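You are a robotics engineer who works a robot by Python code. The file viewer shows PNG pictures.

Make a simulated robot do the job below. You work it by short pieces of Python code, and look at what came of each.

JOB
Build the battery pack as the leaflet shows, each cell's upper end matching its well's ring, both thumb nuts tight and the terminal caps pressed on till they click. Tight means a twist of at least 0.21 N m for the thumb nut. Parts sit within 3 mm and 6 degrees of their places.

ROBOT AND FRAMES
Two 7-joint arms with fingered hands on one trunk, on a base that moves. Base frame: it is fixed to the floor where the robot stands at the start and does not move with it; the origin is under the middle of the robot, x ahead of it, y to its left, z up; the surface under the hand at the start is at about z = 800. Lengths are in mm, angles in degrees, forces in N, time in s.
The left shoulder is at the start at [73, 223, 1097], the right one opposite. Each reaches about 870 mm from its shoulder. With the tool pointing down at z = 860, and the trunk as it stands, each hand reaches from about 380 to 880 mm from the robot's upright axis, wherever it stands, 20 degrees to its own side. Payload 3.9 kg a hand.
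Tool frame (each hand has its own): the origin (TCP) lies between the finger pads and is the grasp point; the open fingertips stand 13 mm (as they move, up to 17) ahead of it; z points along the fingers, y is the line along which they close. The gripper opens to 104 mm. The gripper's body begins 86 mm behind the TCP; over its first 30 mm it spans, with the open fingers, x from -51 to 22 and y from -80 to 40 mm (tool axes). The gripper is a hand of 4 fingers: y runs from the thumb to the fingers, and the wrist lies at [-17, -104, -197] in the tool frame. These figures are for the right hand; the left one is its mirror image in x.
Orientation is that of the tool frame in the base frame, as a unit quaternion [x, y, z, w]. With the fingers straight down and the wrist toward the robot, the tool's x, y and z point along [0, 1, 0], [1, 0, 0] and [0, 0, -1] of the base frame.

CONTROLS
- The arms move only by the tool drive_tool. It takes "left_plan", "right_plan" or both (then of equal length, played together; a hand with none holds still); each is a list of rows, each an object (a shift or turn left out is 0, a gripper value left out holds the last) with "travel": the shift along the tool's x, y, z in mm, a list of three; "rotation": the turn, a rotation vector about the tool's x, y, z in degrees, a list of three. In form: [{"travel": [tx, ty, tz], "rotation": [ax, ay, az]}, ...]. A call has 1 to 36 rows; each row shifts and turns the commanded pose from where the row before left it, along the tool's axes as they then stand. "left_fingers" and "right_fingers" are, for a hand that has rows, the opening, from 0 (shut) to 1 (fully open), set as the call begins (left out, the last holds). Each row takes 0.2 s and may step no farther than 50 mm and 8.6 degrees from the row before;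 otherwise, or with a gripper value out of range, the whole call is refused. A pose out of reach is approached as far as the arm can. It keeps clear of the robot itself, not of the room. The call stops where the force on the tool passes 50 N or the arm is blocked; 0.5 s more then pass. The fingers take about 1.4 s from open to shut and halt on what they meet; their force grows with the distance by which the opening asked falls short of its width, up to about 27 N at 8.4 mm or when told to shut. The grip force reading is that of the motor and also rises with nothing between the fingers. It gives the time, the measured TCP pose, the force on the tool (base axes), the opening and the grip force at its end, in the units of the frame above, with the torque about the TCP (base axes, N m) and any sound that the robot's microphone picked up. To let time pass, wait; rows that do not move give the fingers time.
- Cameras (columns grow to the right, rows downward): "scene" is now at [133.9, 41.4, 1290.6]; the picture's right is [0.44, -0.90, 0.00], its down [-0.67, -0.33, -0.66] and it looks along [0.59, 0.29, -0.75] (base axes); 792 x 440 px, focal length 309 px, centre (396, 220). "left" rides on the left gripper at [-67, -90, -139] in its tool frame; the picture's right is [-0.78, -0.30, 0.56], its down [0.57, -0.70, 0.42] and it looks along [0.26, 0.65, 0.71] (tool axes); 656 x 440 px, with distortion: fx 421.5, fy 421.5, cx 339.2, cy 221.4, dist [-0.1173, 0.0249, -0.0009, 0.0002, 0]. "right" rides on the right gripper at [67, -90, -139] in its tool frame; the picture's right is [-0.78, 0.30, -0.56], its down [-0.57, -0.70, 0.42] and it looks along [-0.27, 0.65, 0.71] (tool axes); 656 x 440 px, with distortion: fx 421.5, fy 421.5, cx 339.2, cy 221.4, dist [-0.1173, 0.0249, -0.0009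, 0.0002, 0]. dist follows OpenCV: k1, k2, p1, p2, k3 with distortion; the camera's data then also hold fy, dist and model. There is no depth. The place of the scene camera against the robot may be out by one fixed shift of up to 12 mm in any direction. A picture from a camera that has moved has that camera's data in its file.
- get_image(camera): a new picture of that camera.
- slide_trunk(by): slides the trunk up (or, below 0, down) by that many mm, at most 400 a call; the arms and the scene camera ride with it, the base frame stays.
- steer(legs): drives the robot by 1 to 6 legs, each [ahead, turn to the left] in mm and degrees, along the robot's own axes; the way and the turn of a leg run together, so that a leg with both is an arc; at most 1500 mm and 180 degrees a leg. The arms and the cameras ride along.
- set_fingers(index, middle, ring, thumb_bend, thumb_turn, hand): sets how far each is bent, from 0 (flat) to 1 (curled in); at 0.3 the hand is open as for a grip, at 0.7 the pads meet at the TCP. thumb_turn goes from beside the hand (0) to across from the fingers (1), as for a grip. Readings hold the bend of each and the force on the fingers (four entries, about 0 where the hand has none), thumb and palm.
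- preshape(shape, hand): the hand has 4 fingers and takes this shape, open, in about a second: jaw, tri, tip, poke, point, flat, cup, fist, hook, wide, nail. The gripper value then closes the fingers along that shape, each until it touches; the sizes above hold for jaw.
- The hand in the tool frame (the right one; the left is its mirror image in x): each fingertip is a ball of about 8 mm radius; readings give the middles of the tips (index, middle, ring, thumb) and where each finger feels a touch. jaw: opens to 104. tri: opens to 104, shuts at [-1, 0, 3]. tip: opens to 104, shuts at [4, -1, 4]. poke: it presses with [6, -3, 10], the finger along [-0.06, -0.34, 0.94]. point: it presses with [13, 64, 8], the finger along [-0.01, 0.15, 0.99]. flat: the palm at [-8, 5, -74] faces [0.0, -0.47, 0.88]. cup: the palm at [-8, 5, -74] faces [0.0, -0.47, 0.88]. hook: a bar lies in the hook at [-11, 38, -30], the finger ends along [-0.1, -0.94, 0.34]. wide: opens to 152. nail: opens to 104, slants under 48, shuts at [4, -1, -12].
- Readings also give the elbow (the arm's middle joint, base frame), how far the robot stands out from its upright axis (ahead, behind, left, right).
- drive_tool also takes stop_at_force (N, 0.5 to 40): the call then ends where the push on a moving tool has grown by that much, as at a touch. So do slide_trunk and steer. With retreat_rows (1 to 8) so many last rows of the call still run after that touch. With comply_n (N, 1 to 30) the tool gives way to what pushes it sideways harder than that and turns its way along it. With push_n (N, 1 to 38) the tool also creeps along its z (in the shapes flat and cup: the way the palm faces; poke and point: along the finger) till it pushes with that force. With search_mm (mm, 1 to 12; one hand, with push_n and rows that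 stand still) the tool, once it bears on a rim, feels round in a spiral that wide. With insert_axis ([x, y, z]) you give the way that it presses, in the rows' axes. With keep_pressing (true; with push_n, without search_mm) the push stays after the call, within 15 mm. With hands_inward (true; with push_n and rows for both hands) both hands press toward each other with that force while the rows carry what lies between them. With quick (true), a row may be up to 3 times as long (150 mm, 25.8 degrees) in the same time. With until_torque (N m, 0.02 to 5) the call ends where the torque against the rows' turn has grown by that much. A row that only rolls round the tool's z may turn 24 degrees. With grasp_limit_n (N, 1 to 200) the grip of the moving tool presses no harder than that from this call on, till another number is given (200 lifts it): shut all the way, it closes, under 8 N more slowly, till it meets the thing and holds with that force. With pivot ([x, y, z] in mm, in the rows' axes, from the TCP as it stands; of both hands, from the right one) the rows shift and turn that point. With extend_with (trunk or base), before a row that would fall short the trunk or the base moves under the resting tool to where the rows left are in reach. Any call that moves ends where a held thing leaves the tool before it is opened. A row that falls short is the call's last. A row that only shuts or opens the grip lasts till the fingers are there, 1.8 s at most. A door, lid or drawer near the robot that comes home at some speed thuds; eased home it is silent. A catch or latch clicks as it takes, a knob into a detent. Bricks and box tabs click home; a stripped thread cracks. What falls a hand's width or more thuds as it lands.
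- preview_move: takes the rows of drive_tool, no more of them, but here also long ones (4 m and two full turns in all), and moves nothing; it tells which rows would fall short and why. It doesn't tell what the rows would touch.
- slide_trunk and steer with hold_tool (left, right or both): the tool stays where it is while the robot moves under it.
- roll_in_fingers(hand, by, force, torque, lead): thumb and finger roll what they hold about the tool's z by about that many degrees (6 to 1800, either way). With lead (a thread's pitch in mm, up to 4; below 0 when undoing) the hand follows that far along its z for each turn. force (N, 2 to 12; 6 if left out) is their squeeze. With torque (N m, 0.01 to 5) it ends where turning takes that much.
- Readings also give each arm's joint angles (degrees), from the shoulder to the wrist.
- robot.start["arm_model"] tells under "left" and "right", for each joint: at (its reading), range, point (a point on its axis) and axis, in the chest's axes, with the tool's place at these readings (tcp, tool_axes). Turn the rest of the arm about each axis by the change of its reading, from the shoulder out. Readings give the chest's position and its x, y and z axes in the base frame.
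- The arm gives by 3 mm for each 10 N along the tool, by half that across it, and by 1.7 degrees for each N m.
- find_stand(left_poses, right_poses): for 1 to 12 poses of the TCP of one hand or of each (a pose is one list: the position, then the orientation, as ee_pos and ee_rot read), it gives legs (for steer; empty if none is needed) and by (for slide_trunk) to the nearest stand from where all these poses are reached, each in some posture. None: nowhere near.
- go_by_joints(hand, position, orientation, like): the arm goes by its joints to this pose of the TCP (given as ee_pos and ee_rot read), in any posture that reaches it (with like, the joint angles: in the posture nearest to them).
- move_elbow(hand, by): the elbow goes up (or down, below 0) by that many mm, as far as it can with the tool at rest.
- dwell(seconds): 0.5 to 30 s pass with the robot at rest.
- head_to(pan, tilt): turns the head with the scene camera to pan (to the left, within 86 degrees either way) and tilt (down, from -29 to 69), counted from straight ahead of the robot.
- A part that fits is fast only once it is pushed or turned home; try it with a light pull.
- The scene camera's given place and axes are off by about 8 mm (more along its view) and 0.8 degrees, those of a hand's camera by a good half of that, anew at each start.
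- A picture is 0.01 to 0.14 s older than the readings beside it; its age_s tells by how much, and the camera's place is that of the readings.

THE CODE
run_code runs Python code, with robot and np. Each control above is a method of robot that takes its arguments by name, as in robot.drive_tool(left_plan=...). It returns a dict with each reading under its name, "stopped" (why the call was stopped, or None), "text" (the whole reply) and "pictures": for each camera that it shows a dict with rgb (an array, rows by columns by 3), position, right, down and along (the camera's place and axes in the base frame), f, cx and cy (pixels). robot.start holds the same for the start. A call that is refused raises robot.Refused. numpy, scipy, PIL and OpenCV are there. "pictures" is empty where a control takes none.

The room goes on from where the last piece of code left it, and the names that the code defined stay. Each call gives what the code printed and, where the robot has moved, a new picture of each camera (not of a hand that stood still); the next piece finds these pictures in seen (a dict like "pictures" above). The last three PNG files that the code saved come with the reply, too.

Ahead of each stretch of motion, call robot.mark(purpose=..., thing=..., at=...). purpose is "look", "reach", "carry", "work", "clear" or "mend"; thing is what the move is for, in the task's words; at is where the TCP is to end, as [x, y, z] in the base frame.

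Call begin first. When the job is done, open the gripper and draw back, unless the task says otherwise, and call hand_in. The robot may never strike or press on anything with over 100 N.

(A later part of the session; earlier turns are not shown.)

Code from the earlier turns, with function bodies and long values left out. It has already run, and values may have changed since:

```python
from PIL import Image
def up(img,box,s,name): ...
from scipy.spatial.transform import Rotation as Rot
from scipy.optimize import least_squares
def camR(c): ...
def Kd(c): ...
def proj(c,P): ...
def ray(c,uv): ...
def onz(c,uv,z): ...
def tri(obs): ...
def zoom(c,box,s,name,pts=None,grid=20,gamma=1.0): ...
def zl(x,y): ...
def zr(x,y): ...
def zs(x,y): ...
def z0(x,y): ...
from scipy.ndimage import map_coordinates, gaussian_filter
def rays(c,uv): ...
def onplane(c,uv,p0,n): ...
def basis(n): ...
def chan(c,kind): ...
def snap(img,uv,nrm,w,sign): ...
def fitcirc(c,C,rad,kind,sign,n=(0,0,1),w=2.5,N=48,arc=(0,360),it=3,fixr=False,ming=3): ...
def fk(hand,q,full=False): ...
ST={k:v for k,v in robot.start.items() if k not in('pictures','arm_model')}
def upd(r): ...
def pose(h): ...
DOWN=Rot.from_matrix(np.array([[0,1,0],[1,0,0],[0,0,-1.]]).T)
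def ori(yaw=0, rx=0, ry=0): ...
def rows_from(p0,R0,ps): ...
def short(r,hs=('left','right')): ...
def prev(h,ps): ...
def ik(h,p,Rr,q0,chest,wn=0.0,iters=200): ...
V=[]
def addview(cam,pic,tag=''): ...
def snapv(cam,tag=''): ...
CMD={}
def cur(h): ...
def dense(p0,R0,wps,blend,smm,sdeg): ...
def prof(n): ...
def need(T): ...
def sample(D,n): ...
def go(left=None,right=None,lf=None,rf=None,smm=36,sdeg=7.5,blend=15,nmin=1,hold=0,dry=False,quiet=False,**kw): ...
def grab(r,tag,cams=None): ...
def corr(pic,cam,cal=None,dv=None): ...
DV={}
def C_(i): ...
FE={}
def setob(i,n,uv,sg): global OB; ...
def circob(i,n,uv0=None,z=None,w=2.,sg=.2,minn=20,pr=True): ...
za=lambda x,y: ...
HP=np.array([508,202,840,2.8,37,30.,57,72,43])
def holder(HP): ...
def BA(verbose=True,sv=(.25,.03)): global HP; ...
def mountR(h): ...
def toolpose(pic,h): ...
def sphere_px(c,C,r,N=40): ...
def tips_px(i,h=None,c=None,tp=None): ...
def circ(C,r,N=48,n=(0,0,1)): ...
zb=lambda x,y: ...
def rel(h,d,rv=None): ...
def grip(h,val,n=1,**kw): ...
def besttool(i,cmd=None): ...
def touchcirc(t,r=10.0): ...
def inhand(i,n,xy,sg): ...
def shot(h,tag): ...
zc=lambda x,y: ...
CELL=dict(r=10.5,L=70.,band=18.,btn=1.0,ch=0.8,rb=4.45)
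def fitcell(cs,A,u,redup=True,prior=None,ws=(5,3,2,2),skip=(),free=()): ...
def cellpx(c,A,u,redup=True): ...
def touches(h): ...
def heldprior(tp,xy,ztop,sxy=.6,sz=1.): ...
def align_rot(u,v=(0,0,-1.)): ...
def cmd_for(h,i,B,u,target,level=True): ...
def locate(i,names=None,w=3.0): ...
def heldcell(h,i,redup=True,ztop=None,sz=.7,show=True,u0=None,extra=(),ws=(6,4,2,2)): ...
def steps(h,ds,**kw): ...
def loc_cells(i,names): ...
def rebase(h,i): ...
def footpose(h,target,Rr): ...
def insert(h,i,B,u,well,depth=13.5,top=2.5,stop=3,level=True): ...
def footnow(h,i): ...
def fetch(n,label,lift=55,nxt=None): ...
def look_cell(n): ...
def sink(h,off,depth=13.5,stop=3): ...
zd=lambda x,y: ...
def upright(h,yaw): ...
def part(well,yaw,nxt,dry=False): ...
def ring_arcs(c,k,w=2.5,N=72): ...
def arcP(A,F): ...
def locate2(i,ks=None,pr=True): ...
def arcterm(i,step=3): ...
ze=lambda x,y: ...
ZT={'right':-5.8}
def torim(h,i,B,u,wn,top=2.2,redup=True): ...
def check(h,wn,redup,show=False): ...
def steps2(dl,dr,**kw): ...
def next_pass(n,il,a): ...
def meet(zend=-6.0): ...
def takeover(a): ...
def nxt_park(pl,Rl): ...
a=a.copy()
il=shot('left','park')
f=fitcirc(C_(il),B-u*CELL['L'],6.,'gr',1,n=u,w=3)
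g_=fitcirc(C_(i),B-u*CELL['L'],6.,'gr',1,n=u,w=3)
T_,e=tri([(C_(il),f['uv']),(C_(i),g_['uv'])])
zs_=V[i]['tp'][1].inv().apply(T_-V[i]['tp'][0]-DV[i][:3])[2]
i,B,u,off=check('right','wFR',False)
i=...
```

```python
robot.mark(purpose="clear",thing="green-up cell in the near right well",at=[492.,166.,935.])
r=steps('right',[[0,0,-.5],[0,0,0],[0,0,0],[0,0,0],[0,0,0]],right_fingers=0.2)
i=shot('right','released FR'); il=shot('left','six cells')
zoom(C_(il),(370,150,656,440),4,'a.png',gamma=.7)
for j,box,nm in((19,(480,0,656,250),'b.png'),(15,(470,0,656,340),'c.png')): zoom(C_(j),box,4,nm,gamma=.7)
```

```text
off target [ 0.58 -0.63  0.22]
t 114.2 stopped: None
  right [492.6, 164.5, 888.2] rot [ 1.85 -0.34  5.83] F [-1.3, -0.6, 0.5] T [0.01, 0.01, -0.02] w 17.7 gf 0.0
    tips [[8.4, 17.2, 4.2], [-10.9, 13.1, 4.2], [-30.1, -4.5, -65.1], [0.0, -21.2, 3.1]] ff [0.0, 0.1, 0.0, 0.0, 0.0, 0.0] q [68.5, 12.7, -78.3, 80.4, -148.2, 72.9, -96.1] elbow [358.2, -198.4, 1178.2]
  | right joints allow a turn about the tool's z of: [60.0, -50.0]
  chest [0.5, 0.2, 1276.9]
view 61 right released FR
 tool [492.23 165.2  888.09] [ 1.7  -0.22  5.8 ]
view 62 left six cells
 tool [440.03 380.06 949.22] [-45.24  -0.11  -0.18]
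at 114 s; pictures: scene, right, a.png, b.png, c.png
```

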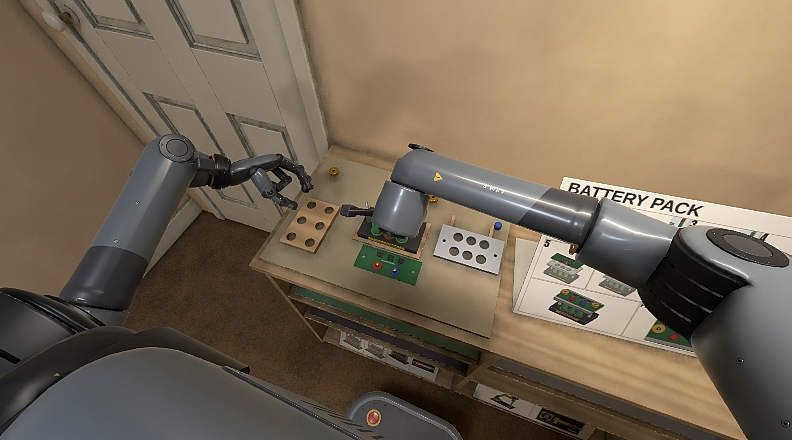

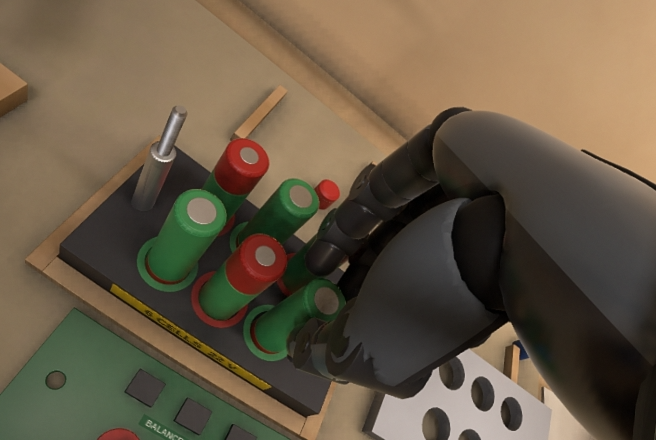

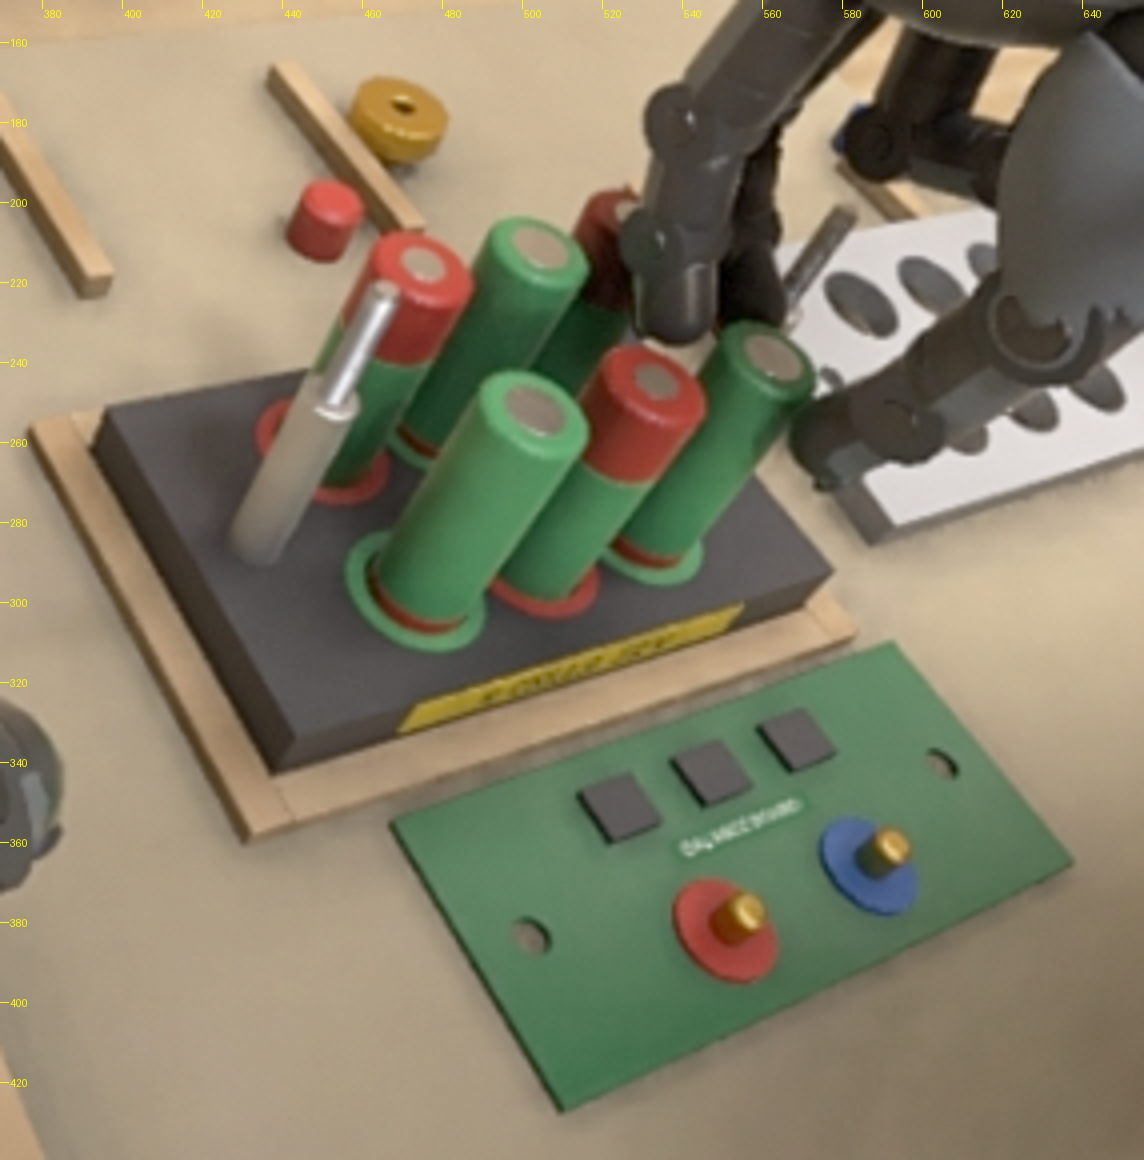

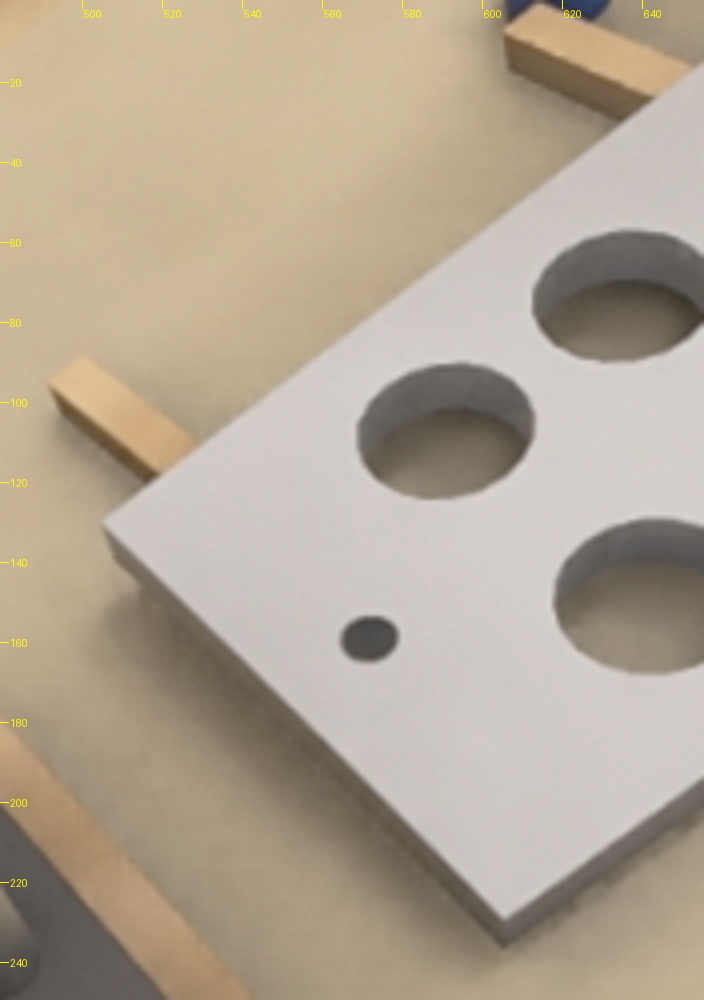

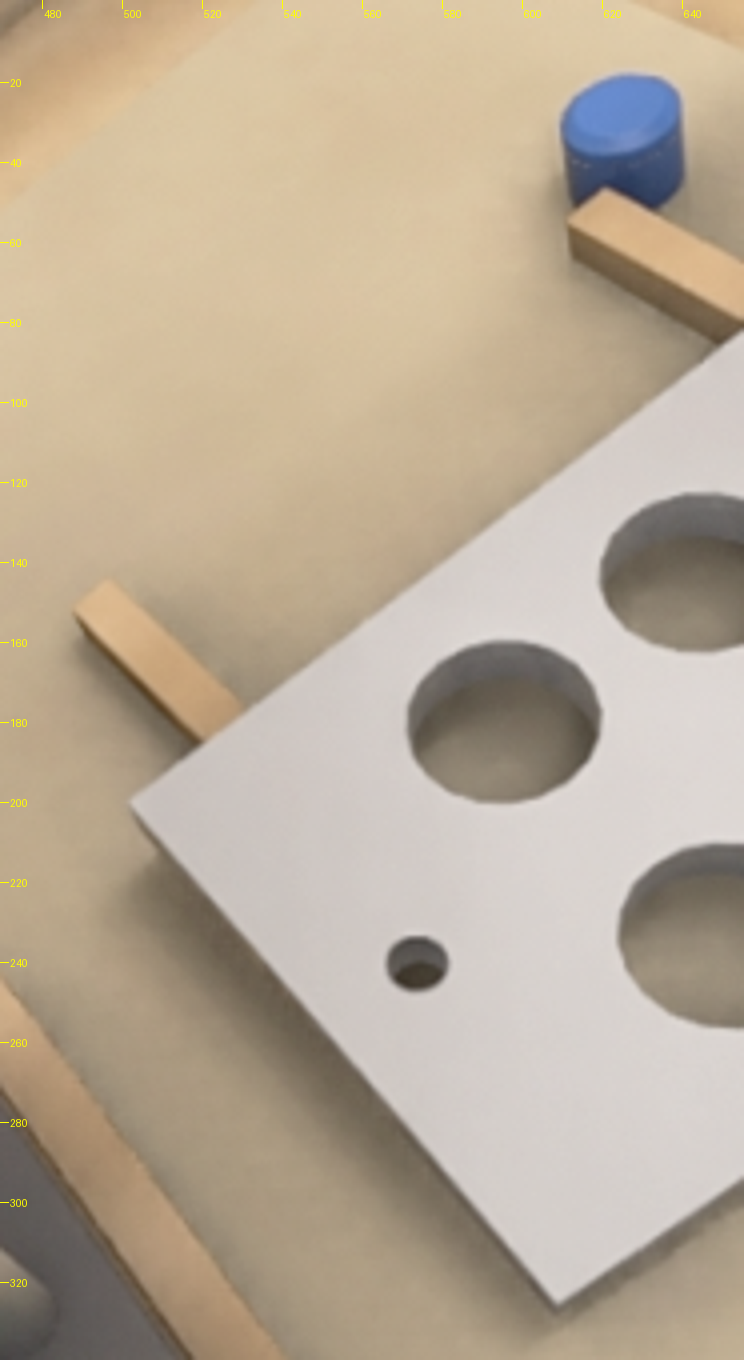

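```python
def flat_model(kind,D):
    """points (local), tangents, inward-of-material directions"""
    P=[];T=[];I=[];K=[]
    def cir(x,y,r,N,name,hole=True,z=0):
        for t in np.linspace(0,2*np.pi,N,endpoint=False):
            n=np.array([np.cos(t),np.sin(t),0]); P.append(np.array([x,y,z])+r*n); T.append([-n[1],n[0],0]); I.append(n if hole else -n); K.append(name)
    for s in(1,-1):
        for t in np.linspace(-.94,.94,30): P.append([s*D['hx'],t*D['hy'],0]); T.append([0,1,0]); I.append([-s,0,0]); K.append('ex%+d'%s)
        for t in np.linspace(-.9,.9,18): P.append([t*D['hx'],s*D['hy'],0]); T.append([1,0,0]); I.append([0,-s,0]); K.append('ey%+d'%s)
        cir(D.get('ox',0),s*60,D['rs'],16,'s%+d'%s)
    if kind=='plate':
        for sx in(1,-1):
            for sy in(1,0,-1): cir(sx*19.03,sy*31.03,D['rh'],24,'h%+d%+d'%(sx,sy))
    return np.array(P,float),np.array(T,float),np.array(I,float),np.array(K)
def flat_edges(kind,D,c,p,Rr,w):
    P,T,I,K=flat_model(kind,D); W=p+Rr.apply(P); uv=proj(c,W); tg=proj(c,W+Rr.apply(T)*.1)-uv
    nr=np.c_[tg[:,1],-tg[:,0]]; nr/=np.linalg.norm(nr,axis=1)[:,None]; nr*=np.sign(((proj(c,W+Rr.apply(I)*.1)-uv)*nr).sum(1))[:,None]
    a=c['rgb'].astype(float); g=lambda im,e,d:map_coordinates(im,(e+nr*d)[:,::-1].T,order=1,mode='nearest')
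    if kind=='plate':
        img=a[...,2]; e,s,ok=snap(img,uv,nr,w,1); sat=(a[...,0]-a[...,2])/(a[...,0]+a[...,2]+10)
        ok&=(s>4)&(g(img,e,2.5)>85)&(g(sat,e,2.5)<.085)&(g(img,e,-2)<.85*g(img,e,2.5))&(np.abs(g(img,e,4)-g(img,e,2.5))<12)
    else:
        img=a[...,1]-a[...,0]; e,s,ok=snap(img,uv,nr,w,1); hue=img/(a[...,0]+a[...,1]+15)
        ok&=(s>2.5)&(g(hue,e,2.5)>.08)&(g(img,e,-2.5)<.5*g(img,e,2.5))
    return e,nr,ok,K
def fitflat(kind,D,cs,p,Rr,free=(),ws=(5,3,2),prior=None,skip=(),pr=True,sg=.5):
    x=np.r_[p,0,0,0,[D[k] for k in free]]; R0=Rr; D=dict(D)
    def un(x):
        D.update(dict(zip(free,x[6:]))); return x[:3],Rot.from_rotvec(np.radians(x[3:6]))*R0
    for w in ws:
        E=[flat_edges(kind,D,c,*un(x),w) for c in cs]
        E=[(e,nr,ok&~np.isin(K,skip),K) for e,nr,ok,K in E]
        def f(x):
            p,Rr=un(x); W=p+Rr.apply(flat_model(kind,D)[0]); o=[]
            for c,(e,nr,ok,K) in zip(cs,E):
                d=((proj(c,W)-e)*nr).sum(1)[ok]/sg; o.append(d/(1+(d/1.5)**2)**.35)
            if prior: o.append(prior(p,Rr))
            return np.concatenate(o)
        so=least_squares(f,x); x=so.x
    p,Rr=un(x); W=p+Rr.apply(flat_model(kind,D)[0])
    if pr:
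        sd=np.sqrt(np.diag(np.linalg.pinv(so.jac.T@so.jac)))
        print(kind,p,'rot',Rr.as_euler('xyz',degrees=True),'sd',sd[:6],{k:round(float(D[k]),2) for k in free})
        for c,(e,nr,ok,K) in zip(cs,E):
            d=((proj(c,W)-e)*nr).sum(1); print('   ',{str(k):(int((ok&(K==k)).sum()),round(float(np.median(d[ok&(K==k)])),1)) for k in sorted(set(K)) if (ok&(K==k)).sum()>2},'mad',round(float(np.median(np.abs(d[ok]))),2))
    return p,Rr,D
def flatpx(kind,D,c,p,Rr): return proj(c,p+Rr.apply(flat_model(kind,D)[0]))
for j in(15,19,24,27,62,60,58,61): 
    if j not in(19,27): locate2(j,pr=False)
PD=dict(hx=41.3,hy=75.,rs=3.6,rh=11.3)
vs=(15,19,27,62,60,36,2)
pp,Rp,PD=fitflat('plate',PD,[C_(j) for j in vs],np.array([528.4,12.3,827.5]),Rot.from_euler('xyz',[0,-6.5,3],degrees=True),free=('hx','hy','rs','rh'))
zoom(C_(15),(470,0,656,340),3,'a.png',pts=flatpx('plate',PD,C_(15),pp,Rp),gamma=.7)
BD=dict(hx=32.,hy=75.,rs=3.8,ox=0.)
c=C_(62); zf=lambda x,y:(370+x/4-.5,150+y/4-.5)
cn=[onz(c,zf(*q),814.5) for q in((392,822),(890,641),(1073,860),(566,1108),(532,934),(941,762))]; print(np.array(cn))
pb=(cn[4]+cn[5])/2; yw=np.degrees(np.arctan2(*(cn[5]-cn[4])[:2][[0,1]]*[1,-1])); print(pb,yw)
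vs=(62,19,24,60,58,36,50)
locate2(50,pr=False)
pb,Rb,BD=fitflat('pcb',BD,[C_(j) for j in vs],pb,Rot.from_euler('z',yw,degrees=True),free=('hx','hy','rs','ox'))
zoom(C_(62),(440,290,656,440),5,'b.png',pts=flatpx('pcb',BD,C_(62),pb,Rb),gamma=.7)
```

```text
plate [528.51  12.04 827.48] rot [ 0.04 -6.91  2.98] sd [0.04 0.04 0.05 0.06 0.1  0.04] {'hx': 41.98, 'hy': 73.99, 'rs': 3.62, 'rh': 11.57}
    {'ex+1': (21, 0.0), 'ex-1': (5, 0.3), 'ey+1': (18, -0.1), 'h+1+0': (15, 0.1), 'h+1+1': (24, -0.1), 'h-1+1': (13, 0.0), 's+1': (16, -0.1)} mad 0.12
    {'ex+1': (22, 0.2), 'ex-1': (6, -0.0), 'ey+1': (18, -0.1), 'h+1+0': (19, -0.0), 'h+1+1': (24, -0.0), 'h-1+1': (15, -0.2), 's+1': (16, -0.1)} mad 0.13
    {'ex+1': (13, -0.1), 'ey+1': (10, 0.2), 'h+1+0': (19, 0.1), 'h+1+1': (15, 0.1), 'h+1-1': (22, 0.2), 'h-1+0': (21, 0.2), 'h-1+1': (23, 0.1), 'h-1-1': (22, 0.2), 's+1': (16, 0.3), 's-1': (16, 0.1)} mad 0.15
    {'ex+1': (15, 0.2), 'ex-1': (21, -0.0), 'ey+1': (3, 0.1), 'h+1+0': (12, -0.0), 'h+1+1': (16, 0.2), 'h+1-1': (6, -0.1), 'h-1+0': (10, 0.3), 'h-1+1': (8, 0.2), 'h-1-1': (12, 0.3), 's+1': (6, 0.3)} mad 0.19
    {'ex+1': (18, -0.1), 'ey+1': (5, -0.0), 'h+1+0': (24, -0.0), 'h+1+1': (16, -0.2), 'h+1-1': (24, -0.0), 'h-1+0': (8, 0.1), 'h-1+1': (17, 0.0)} mad 0.13
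    {'ex+1': (24, -0.2), 'ey+1': (13, 0.0), 'h+1+0': (24, 0.0), 'h+1+1': (24, -0.0), 'h+1-1': (14, 0.1), 's+1': (16, 0.0)} mad 0.15
    {'ex+1': (26, -0.1), 'ex-1': (6, -0.1), 'ey+1': (18, 0.3), 'h+1+0': (24, 0.0), 'h+1+1': (24, 0.1), 'h+1-1': (24, 0.0), 'h-1+0': (16, -0.2), 'h-1+1': (24, -0.0), 'h-1-1': (8, -0.2), 's+1': (16, 0.1)} mad 0.21
[[449.2  248.53 814.5 ]
 [458.8  101.88 814.5 ]
 [399.87  97.67 814.5 ]
 [390.4  244.4  814.5 ]
 [421.04 232.51 814.5 ]
 [428.69 112.88 814.5 ]]
[424.87 172.69 814.5 ] 3.657311095168523
pcb [424.42 172.82 814.12] rot [-0.11 -0.09  3.5 ] sd [0.04 0.03 0.08 0.06 0.23 0.03] {'hx': 30.09, 'hy': 74.13, 'rs': 3.54, 'ox': -0.03}
    {'ex+1': (30, -0.1), 'ex-1': (30, -0.1), 'ey+1': (18, 0.2), 'ey-1': (18, 0.0), 's+1': (16, 0.1), 's-1': (16, 0.2)} mad 0.1
    {'ex+1': (29, 0.0), 'ey-1': (9, 0.1), 's-1': (16, -0.2)} mad 0.13
    {'ex+1': (29, -0.1), 'ey-1': (9, -0.1), 's-1': (16, -0.1)} mad 0.09
    {'ex+1': (25, -0.0), 'ey+1': (14, 0.1), 's+1': (16, -0.0)} mad 0.1
    {'ex+1': (24, 0.1), 'ey+1': (13, -0.1), 's+1': (15, -0.0)} mad 0.07
    {'ex+1': (12, 0.1), 'ey+1': (8, 0.3)} mad 0.13
    {'ex+1': (16, 0.1), 'ex-1': (4, 0.9), 'ey+1': (18, -0.2), 's+1': (16, 0.1)} mad 0.19
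at 114 s; pictures: a.png, b.png
```

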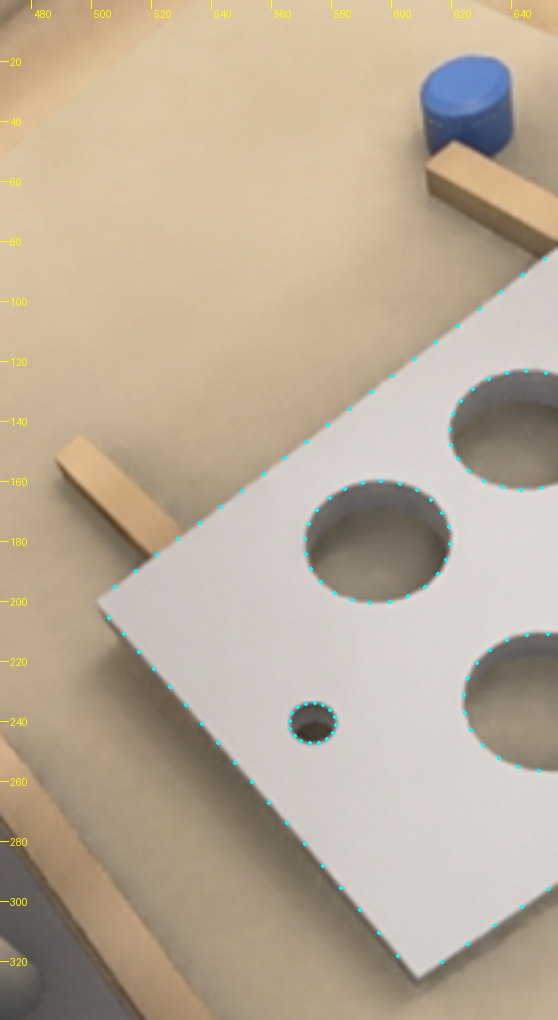

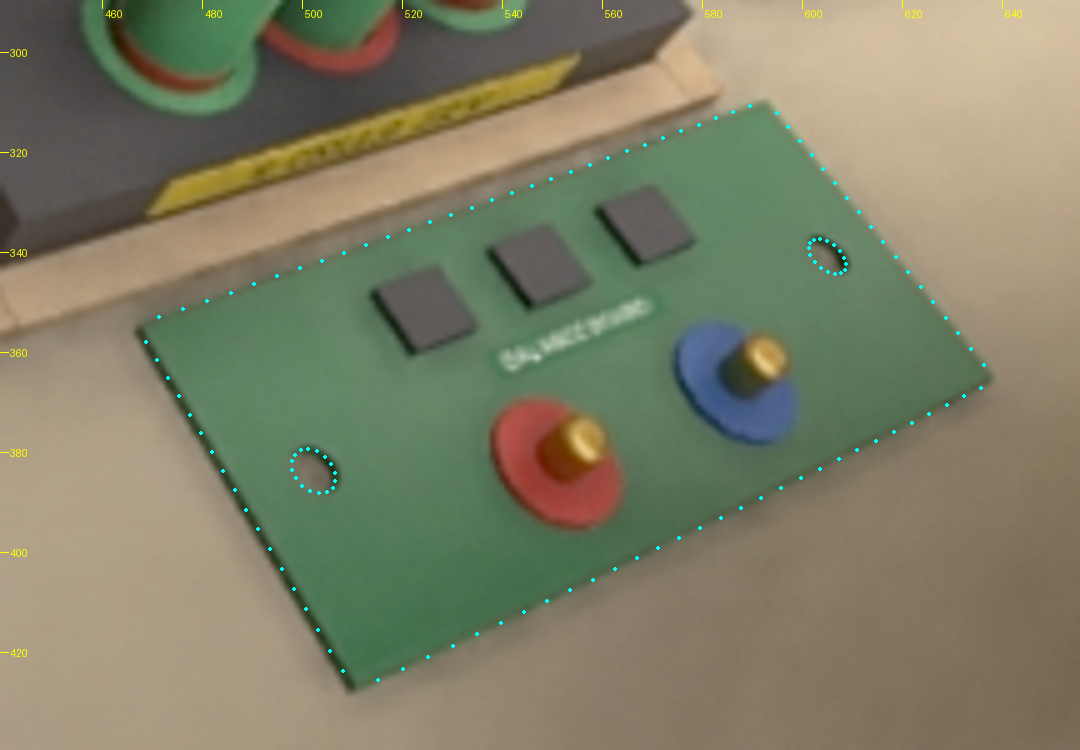

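```python
r=steps('right',[[0,0,5],[0,0,10],[0,0,12]])
CMD['right']=(pose('right')[0]*.5+CMD['right'][0]*.5,CMD['right'][1])
Rg=ori(yaw=3,ry=-5.5); g=np.array([528.6,12.0,831.5])
robot.mark(purpose="reach",thing="grey top plate",at=[528.6,12.,828.])
p=cur('right')[0]
r=go(right=[(p+[0,-5,28],cur('right')[1]),([520,70,935],ori(yaw=3,ry=-3)),(g+[0,0,50],Rg),(g,Rg)],rf=1.0,blend=16,smm=28,hold=1)
i=shot('right','at plate')
p2,R2,_=fitflat('plate',PD,[C_(i)],pp,Rp,prior=lambda p,Rr:np.r_[(p-pp)/1.,np.degrees((Rr*Rp.inv()).as_rotvec())/.2])
print('plate in hand',V[i]['tp'][1].inv().apply(p2-V[i]['tp'][0]))
zoom(C_(i),(100,130,656,440),2,'a.png',pts=flatpx('plate',PD,C_(i),p2,R2),gamma=.7)
```

```text
off target [0.68 0.77 0.32]
t 115.2 stopped: None
  right [492.7, 165.9, 915.3] rot [ 1.84 -0.5   5.83] F [0.3, -0.4, 0.4] T [-0.02, 0.01, 0.0] w 19.4 gf 0.0
    tips [[7.9, 17.8, 3.9], [-10.7, 17.5, 4.0], [-30.5, -7.0, -56.3], [0.1, -19.8, 2.7]] ff [0.0, 0.0, 0.0, 0.1, 0.0, 0.1] q [70.7, 14.3, -76.7, 83.1, -145.9, 75.3, -96.6] elbow [359.4, -204.2, 1190.8]
  | right joints allow a turn about the tool's z of: [70.0, -50.0]
  chest [0.5, 0.1, 1276.9]
right 11 rows; off target [-2.  -1.2 -1.6] [0.17 0.15 0.09]
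t 117.8 stopped: None
  right [526.6, 10.8, 829.9] rot [ 0.18 -5.36  3.07] F [-0.9, 0.3, -0.8] T [-0.03, -0.01, 0.0] w 97.9 gf 0.1
    tips [[11.9, 58.8, 2.4], [-11.5, 59.3, 3.4], [-30.0, -6.8, -54.4], [-0.1, -60.5, 0.9]] ff [0.0, 0.1, 0.0, 0.0, 0.0, 0.0] q [60.7, 34.0, -83.7, 93.2, -158.4, 64.4, -91.4] elbow [336.8, -313.5, 1172.6]
  | right joints allow a turn about the tool's z of: [150.0, -50.0]
  chest [0.6, 0.1, 1277.1]
view 63 right at plate
 tool [527.3   11.57 830.35] [ 0.13 -5.34  3.  ]
plate [528.87  12.07 827.25] rot [-0.17 -6.77  2.94] sd [0.07 0.03 0.09 0.07 0.1  0.06] {}
    {'ex+1': (18, -0.1), 'ex-1': (17, -0.1), 'ey+1': (18, -0.1), 'ey-1': (9, -0.0), 'h+1+0': (11, -0.2), 'h+1+1': (24, -0.2), 'h-1+0': (11, -0.2), 'h-1+1': (24, -0.2), 's+1': (16, -0.2), 's-1': (3, -0.9)} mad 0.16
plate in hand [0.42 1.3  3.23]
at 118 s; pictures: scene, right, a.png
```

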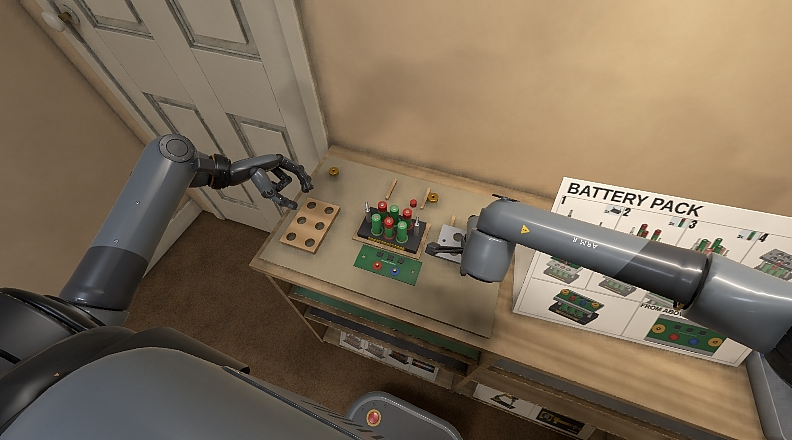

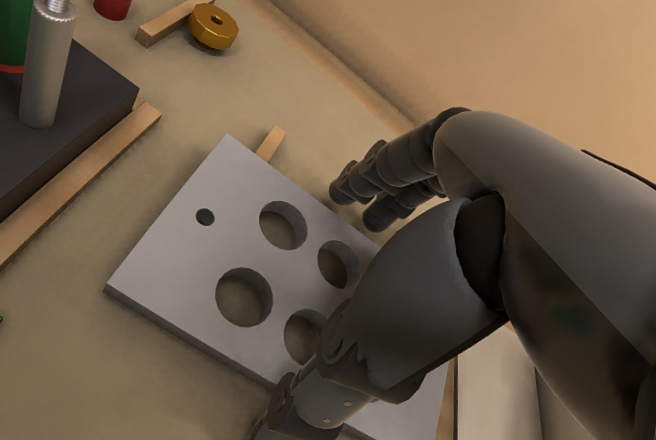

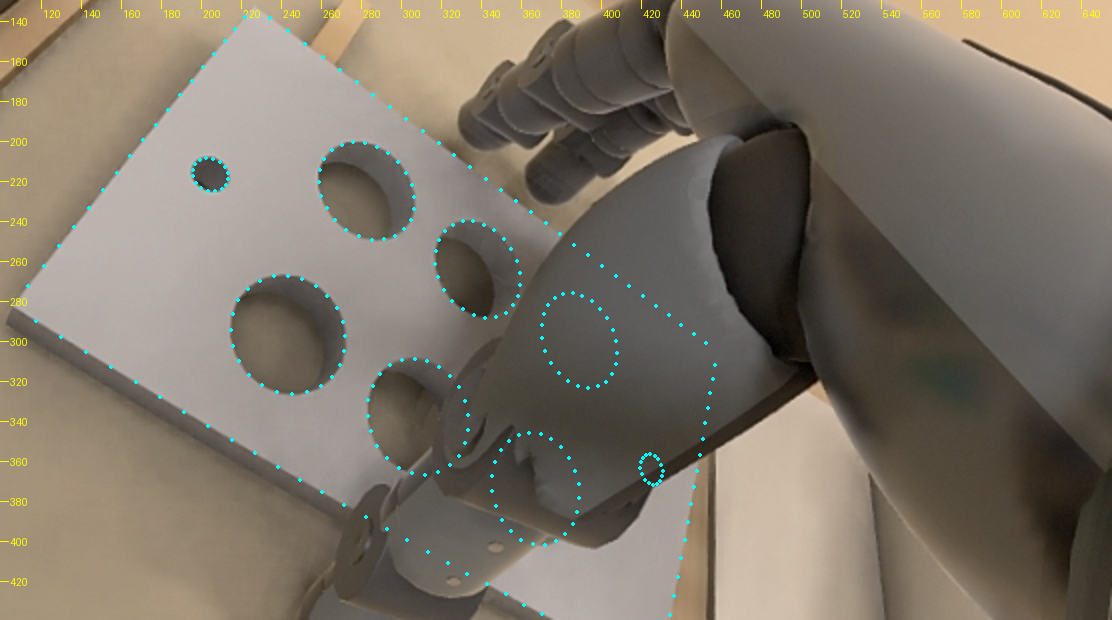

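```python
r=steps('right',[[1.0,.3,-1],[0,0,-1],[0,0,-1],[0,0,-1],[0,0,-.8],[0,0,-.8],[0,0,-.8],[0,0,-.8]],stop_at_force=2)
i=shot('right','thumb down')
p2,R2,_=fitflat('plate',PD,[C_(i)],pp,Rp,prior=lambda p,Rr:np.r_[(p-pp)/1.,np.degrees((Rr*Rp.inv()).as_rotvec())/.2])
p,Rt=V[i]['tp']; print('plate in hand',Rt.inv().apply(p2-p)); print('tips in plate frame',R2.inv().apply(p+Rt.apply(ST['right_fingertips'])-p2)); print('thumb z',(p+Rt.apply(ST['right_fingertips'][3])))
```

```text
off target [-0.2  0.6  1.9]
t 122.1 stopped: stopped in row 8 (right hand): the force on the tool changed by as much as was asked; the commanded pose now lies on the row's line, as far along as the tool got
  right [529.4, 12.9, 826.2] rot [ 0.26 -5.28  3.07] F [-0.6, -1.0, 1.3] T [-0.01, 0.02, 0.0] w 97.9 gf 0.1
    tips [[11.9, 58.8, 2.4], [-11.5, 59.3, 3.4], [-30.0, -6.8, -54.4], [0.1, -60.3, -0.6]] ff [0.0, 0.0, 0.0, 0.0, 1.0, 0.1] q [60.5, 33.4, -83.9, 92.0, -158.5, 63.7, -91.5] elbow [336.6, -312.2, 1169.8]
  | right_touch: [-, -, -, [-0.1, -61.5, 7.7]]
  | right joints allow a turn about the tool's z of: [140.0, -130.0]
  | stopped in row 8 (right hand): the force on the tool changed by as much as was asked; the commanded pose now lies on the row's line, as far along as the tool got
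  chest [0.5, 0.1, 1277.1]
view 64 right thumb down
 tool [528.89  12.61 825.89] [ 0.11 -5.18  3.04]
plate [528.56  12.78 827.49] rot [-0.17 -6.74  2.97] sd [0.06 0.03 0.08 0.07 0.1  0.05] {}
    {'ex+1': (15, -0.0), 'ex-1': (16, -0.1), 'ey+1': (18, -0.1), 'ey-1': (9, -0.0), 'h+1+0': (9, -0.3), 'h+1+1': (24, -0.2), 'h-1+0': (8, -0.1), 'h-1+1': (24, -0.3), 'h-1-1': (6, -0.2), 's+1': (16, -0.2), 's-1': (9, -0.1)} mad 0.15
plate in hand [ 0.18 -0.17 -1.62]
tips in plate frame [[ 58.82  11.81  -5.6 ]
 [ 59.33 -11.59  -6.67]
 [ -5.15 -30.33  52.86]
 [-60.14  -0.16   0.62]]
thumb z [468.86   9.52 821.05]
at 122 s; pictures: scene, right
```

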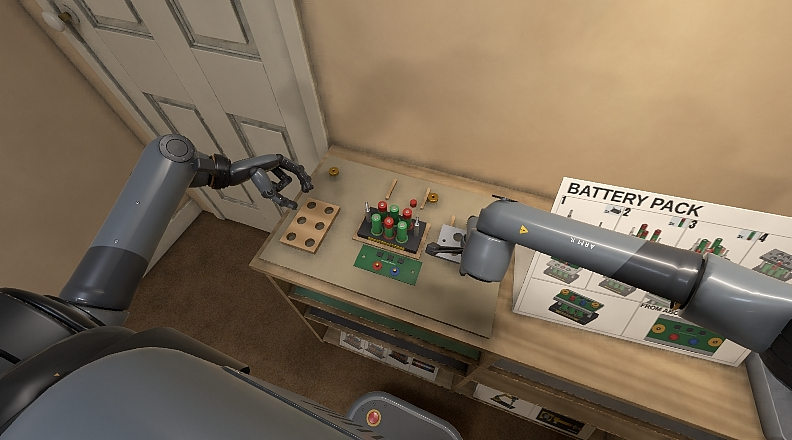

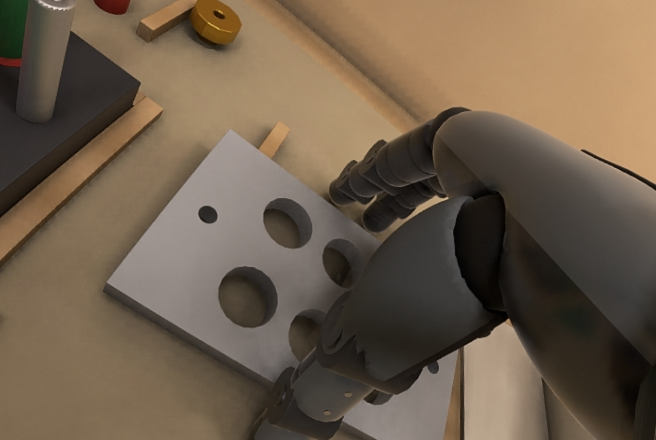

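```python
CMD['right']=V[i]['tp']
r=steps('right',[[0,0,0]]*7,right_fingers=0.0,grasp_limit_n=15)
if ST['right_finger forces'][4]<9: grip('right',0,n=2)
i=shot('right','plate gripped')
p2,R2,_=fitflat('plate',PD,[C_(i)],pp,Rp,prior=lambda p,Rr:np.r_[(p-pp)/2.,np.degrees((Rr*Rp.inv()).as_rotvec())/1.])
p,Rt=V[i]['tp']; print('plate in hand',Rt.inv().apply(p2-p)); print('tips in plate frame',R2.inv().apply(p+Rt.apply(ST['right_fingertips'])-p2)); print('touch in plate frame',R2.inv().apply(p+Rt.apply(touches('right'))-p2))
```

```text
off target [-1.99  0.39  1.61]
t 125.3 stopped: None
  right [526.9, 13.0, 827.5] rot [ 0.12 -4.63  3.08] F [-3.7, -0.3, 3.4] T [-0.04, 0.4, 0.05] w 77.8 gf 14.9
    tips [[11.1, 43.8, 3.9], [-10.8, 42.9, 3.8], [-30.0, -6.5, -63.5], [-0.9, -51.7, 1.9]] ff [4.6, 6.0, 0.1, 0.0, 16.4, 0.0] q [60.6, 33.5, -83.7, 92.1, -157.6, 63.7, -91.9] elbow [339.6, -308.9, 1171.7]
  | right_touch: [[11.7, 37.7, 4.0], [-11.5, 38.4, 4.2], -, [1.0, -50.7, 3.3]]
  | right joints allow a turn about the tool's z of: [140.0, -130.0]
  chest [-0.2, 0.9, 1276.4]
view 65 right plate gripped
 tool [527.54  13.12 827.17] [ 0.18 -4.68  3.04]
plate [524.32  12.4  828.6 ] rot [ 0.22 -5.6   2.94] sd [0.09 0.03 0.09 0.09 0.14 0.06] {}
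    {'ex+1': (11, -0.0), 'ex-1': (14, -0.1), 'ey+1': (18, -0.1), 'ey-1': (7, 0.1), 'h+1+0': (8, -0.1), 'h+1+1': (24, -0.2), 'h-1+0': (8, -0.1), 'h-1+1': (24, -0.3), 's+1': (16, -0.2)} mad 0.14
plate in hand [-0.55 -3.13 -1.69]
tips in plate frame [[ 46.81  11.72  -6.38]
 [ 45.95 -10.19  -6.2 ]
 [ -2.33 -29.28  61.93]
 [-48.62  -0.44  -2.81]]
touch in plate frame [[ 40.71  12.3   -6.38]
 [ 41.45 -10.89  -6.53]
 [-47.65   1.45  -4.23]]
at 125 s; pictures: scene, right
```

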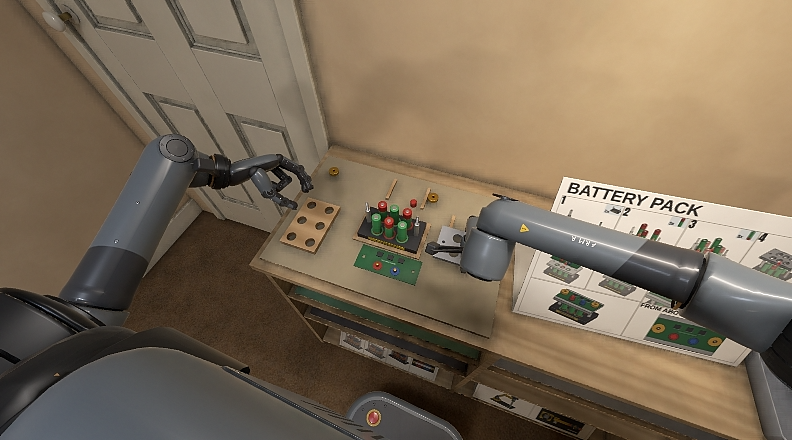

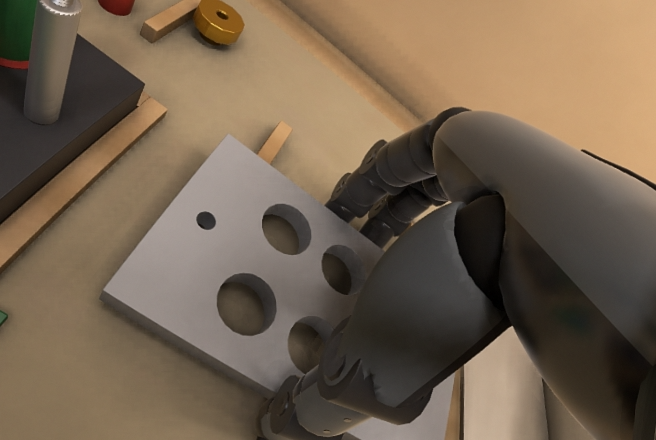

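```python
INH={'plate':(Rt.inv().apply(p2-p),Rt.inv()*R2)}
def toolfor(name,pt,Rt_):
    a,Ra=INH[name]; Rr=Rt_*Ra.inv(); return (np.array(pt)-Rr.apply(a),Rr)
RH=Rot.from_euler('z',HP[3],degrees=True); HC=np.array(HP[:3])
hov=toolfor('plate',[HC[0],HC[1],924],RH)
robot.mark(purpose="carry",thing="grey top plate onto the posts",at=[float(hov[0][0]),float(hov[0][1]),886.])
p0,R0=cur('right')
r=go(right=[(p0+[0,0,40],R0),([520,40,942],hov[1]),(hov[0]+[0,-5,18],hov[1]),hov],blend=14,smm=20,hold=1)
def seeflat(name,D,h='right',usel=True,pri=(3.,2.),show=True,ws=(6,3,2),tag=None):
    i=shot(h,tag or name); locate2(i); cs=[C_(i)]
    if usel:
        o='left' if h=='right' else 'right'
        il=snapv(o,tag or name); V[il]['tp']=besttool(il,CMD[o][0]); locate2(il); cs.append(C_(il))
    p,Rt=V[i]['tp']; p=p+DV[i][:3]; a,Ra=INH[name]; p1=p+Rt.apply(a); R1=Rt*Ra
    p2,R2,_=fitflat(name,D,cs,p1,R1,ws=ws,prior=lambda p,Rr:np.r_[(p-p1)/pri[0],np.degrees((Rr*R1.inv()).as_rotvec())/pri[1]])
    INH[name]=(Rt.inv().apply(p2-p),Rt.inv()*R2); print(' in hand',INH[name][0],(INH[name][1]*DOWN).as_euler('xyz',degrees=True))
    th={'plate':10,'pcb':1.7}[name]
    for s,n in((1,'studL'),(-1,'studR')): print('  hole underside -',n,p2+R2.apply([0,s*60,-th])-FE[n])
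    if show:
        for c,nm in zip(cs,('a.png','b.png')):
            px=np.vstack([flatpx(name,D,c,p2,R2),proj(c,circ(FE['studL'],2.2,10)),proj(c,circ(FE['studR'],2.2,10))]); lo=px.min(0)-25; hi=px.max(0)+25
            zoom(c,(*lo,*hi),3 if nm=='a.png' else 4,nm,pts=px,gamma=.7)
    return i,p2,R2
i,p2,R2=seeflat('plate',PD)
```

```text
right 17 rows; off target [-2.21 -0.26 -1.56] [ 0.03 -0.43 -0.16]
t 129.2 stopped: None
  right [509.9, 198.6, 920.7] rot [-0.15  0.49  2.92] F [0.0, 0.8, -0.7] T [0.03, -0.02, 0.02] w 77.9 gf 14.9
    tips [[10.8, 44.1, 3.7], [-10.5, 43.9, 4.1], [-30.1, -4.8, -63.3], [-1.2, -51.5, 2.5]] ff [6.3, 9.0, 0.0, 0.1, 15.2, 0.1] q [75.3, 5.1, -76.4, 69.1, -142.4, 75.5, -98.3] elbow [357.9, -153.2, 1205.3]
  | right_touch: [[11.6, 39.1, 3.3], [-11.4, 38.4, 4.3], -, [-1.9, -44.2, -0.8]]
  | right joints allow a turn about the tool's z of: [40.0, -50.0]
  chest [0.8, 0.3, 1276.6]
view 66 right plate
 tool [511.05 199.28 920.95] [-0.28  0.57  2.88]
 arcs {'BL': 2, 'BM': 9, 'BR': 8, 'FL': 38, 'FM': 35, 'FR': 10} dv [ 0.07  0.47  0.54  0.01 -0.01  0.01] med 0.1
view 67 left plate
 arcs {'BL': 43, 'BM': 13, 'BR': 0, 'FL': 60, 'FM': 25, 'FR': 31} dv [-0.09  0.01 -0.52  0.03  0.02 -0.  ] med 0.09
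plate [508.9  198.93 923.41] rot [ 1.18 -0.3   2.97] sd [0.05 0.04 0.05 0.05 0.09 0.05] {}
    {'ex+1': (5, -0.4), 'ex-1': (9, 0.1), 'ey+1': (16, -0.5), 'ey-1': (7, -0.1), 'h+1+1': (10, 0.0), 'h-1+0': (7, -0.4), 'h-1+1': (24, -0.2), 's+1': (16, -0.3)} mad 0.25
    {'ex+1': (11, 0.3), 'ex-1': (10, 0.2), 'ey+1': (18, -0.0), 'ey-1': (6, 0.0), 'h+1+0': (7, 0.1), 'h+1+1': (18, 0.0), 'h+1-1': (19, 0.1), 'h-1+0': (19, 0.1), 'h-1+1': (24, 0.1), 'h-1-1': (11, 0.1), 's+1': (16, 0.0), 's-1': (5, 0.2)} mad 0.09
 in hand [-0.71 -2.28 -1.89] [-0.88  1.44 -0.11]
  hole underside - studL [-0.1   0.96  9.16]
  hole underside - studR [-0.1   1.02  6.69]
at 129 s; pictures: scene, right, a.png, b.png
```

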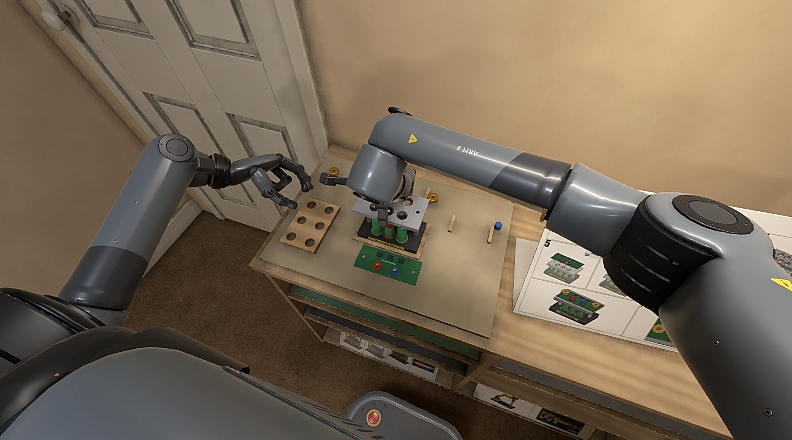

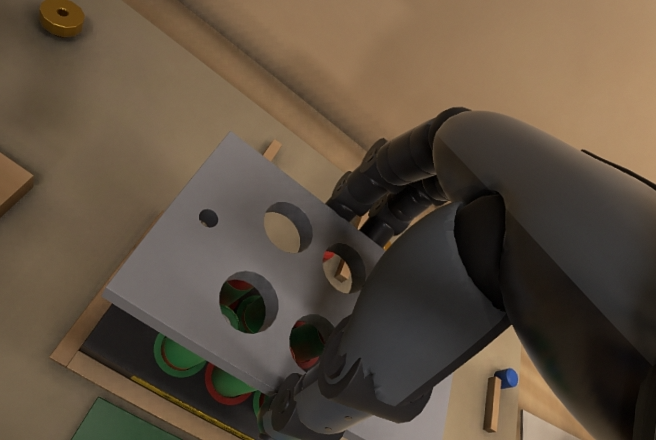

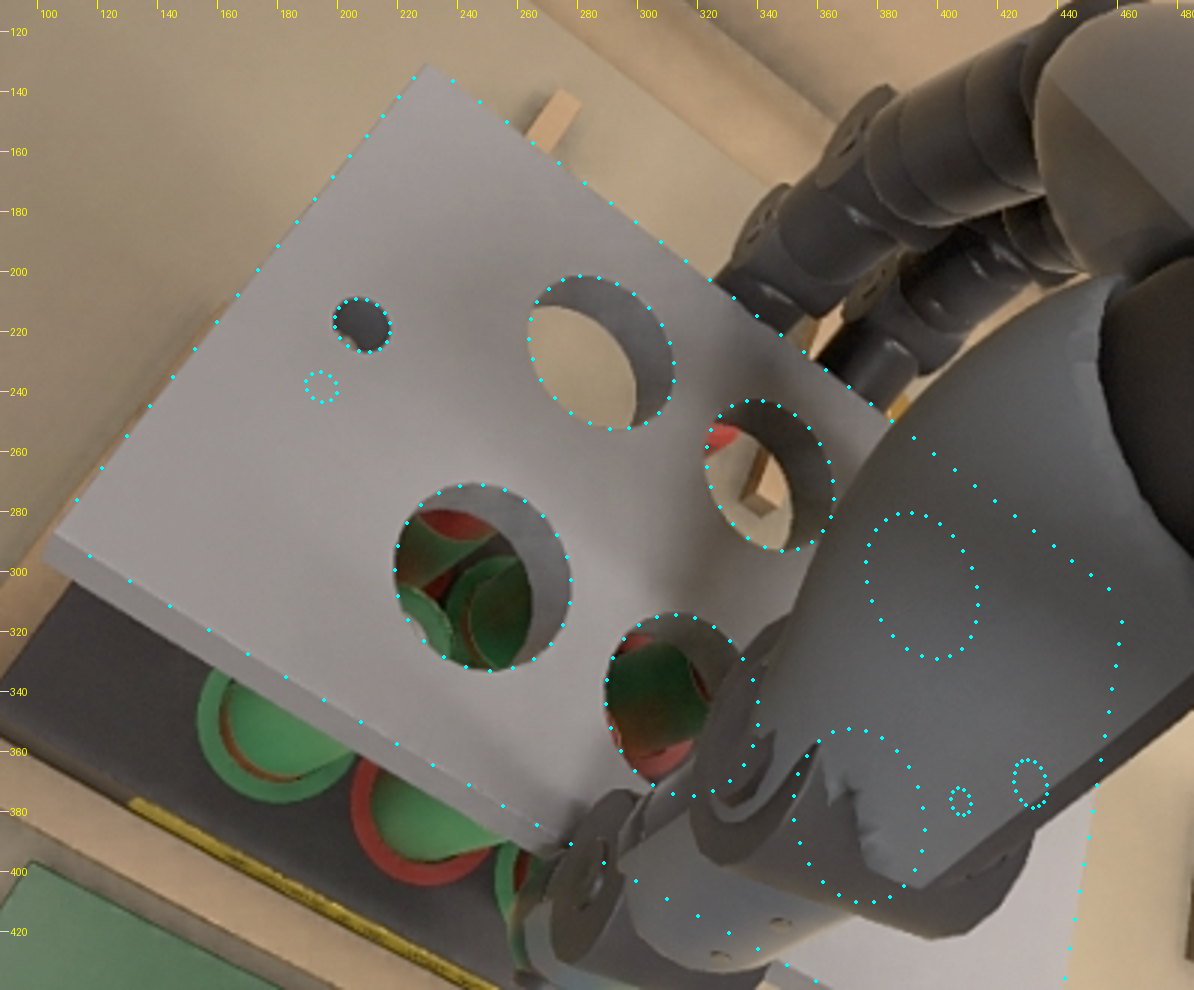

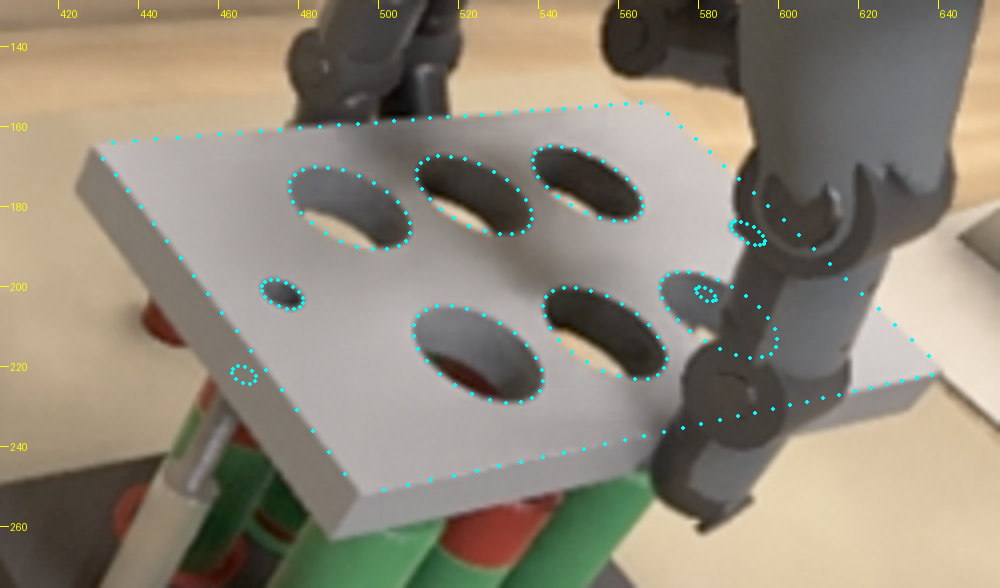

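```python
tiles=[]
for j,n in((62,'studL'),(62,'studR'),(60,'studL'),(48,'studL'),(48,'studR'),(12,'studR'),(24,'studR'),(8,'studL')):
    if j==12: locate2(j,pr=False)
    c=C_(j); uv=proj(c,FE[n])[0]
    zoom(c,(uv[0]-14,uv[1]-14,uv[0]+15,uv[1]+15),10,'t.png',pts=np.vstack([proj(c,circ(FE[n],2.2,16)),proj(c,circ(FE[n]-[0,0,.8],3,16))]),grid=0,gamma=.7); tiles.append(np.array(Image.open('t.png').resize((280,280))))
import os; os.remove('t.png')
Image.fromarray(np.vstack([np.hstack(tiles[:4]),np.hstack(tiles[4:])])).save('c.png')
def cmd_flat(h,i,p2,R2,pt,Rt_):
    p,Rt=V[i]['tp']; p=p+DV[i][:3]; pc,Rc=cur(h); dR=Rt_*R2.inv()
    pn=np.array(pt)-dR.apply(p2-p); return pc+(pn-p),dR*Rc
ZS=FE['studL'][2]
t=cmd_flat('right',i,p2,R2,[HC[0],HC[1],ZS+10+2.2],RH)
r=go(right=[t],smm=5,sdeg=1.5,hold=2,quiet=True)
i,p2,R2=seeflat('plate',PD,pri=(1,.7),ws=(3,2))
```

```text
right 3 rows; off target [-1.14 -1.04 -0.5 ] [ 0.16 -0.13 -0.23]
view 68 right plate
 tool [510.98 197.62 916.1 ] [-1.35  1.05  2.74]
 arcs {'BL': 1, 'BM': 7, 'BR': 17, 'FL': 37, 'FM': 32, 'FR': 10} dv [-0.1   0.03  0.14  0.    0.    0.04] med 0.11
view 69 left plate
 arcs {'BL': 39, 'BM': 15, 'BR': 0, 'FL': 63, 'FM': 25, 'FR': 32} dv [-0.18  0.03 -0.5   0.03  0.02 -0.01] med 0.09
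plate [508.81 197.22 918.36] rot [0.29 0.31 2.56] sd [0.05 0.04 0.05 0.05 0.09 0.05] {}
    {'ex+1': (6, -0.2), 'ex-1': (8, 0.1), 'ey+1': (16, -0.5), 'ey-1': (7, -0.1), 'h+1+1': (11, 0.1), 'h-1+0': (9, -0.5), 'h-1+1': (24, -0.1), 's+1': (16, -0.2)} mad 0.24
    {'ex+1': (11, 0.3), 'ex-1': (9, 0.0), 'ey+1': (18, -0.0), 'ey-1': (8, 0.1), 'h+1+1': (15, 0.1), 'h+1-1': (18, 0.1), 'h-1+0': (20, 0.1), 'h-1+1': (24, 0.0), 'h-1-1': (11, -0.0), 's+1': (16, 0.1), 's-1': (5, -1.0)} mad 0.11
 in hand [-0.38 -2.13 -2.07] [-0.77  1.61  0.16]
  hole underside - studL [ 0.15 -0.88  3.17]
  hole underside - studR [-0.71 -0.89  2.57]
at 130 s; pictures: scene, right, c.png, a.png, b.png
```

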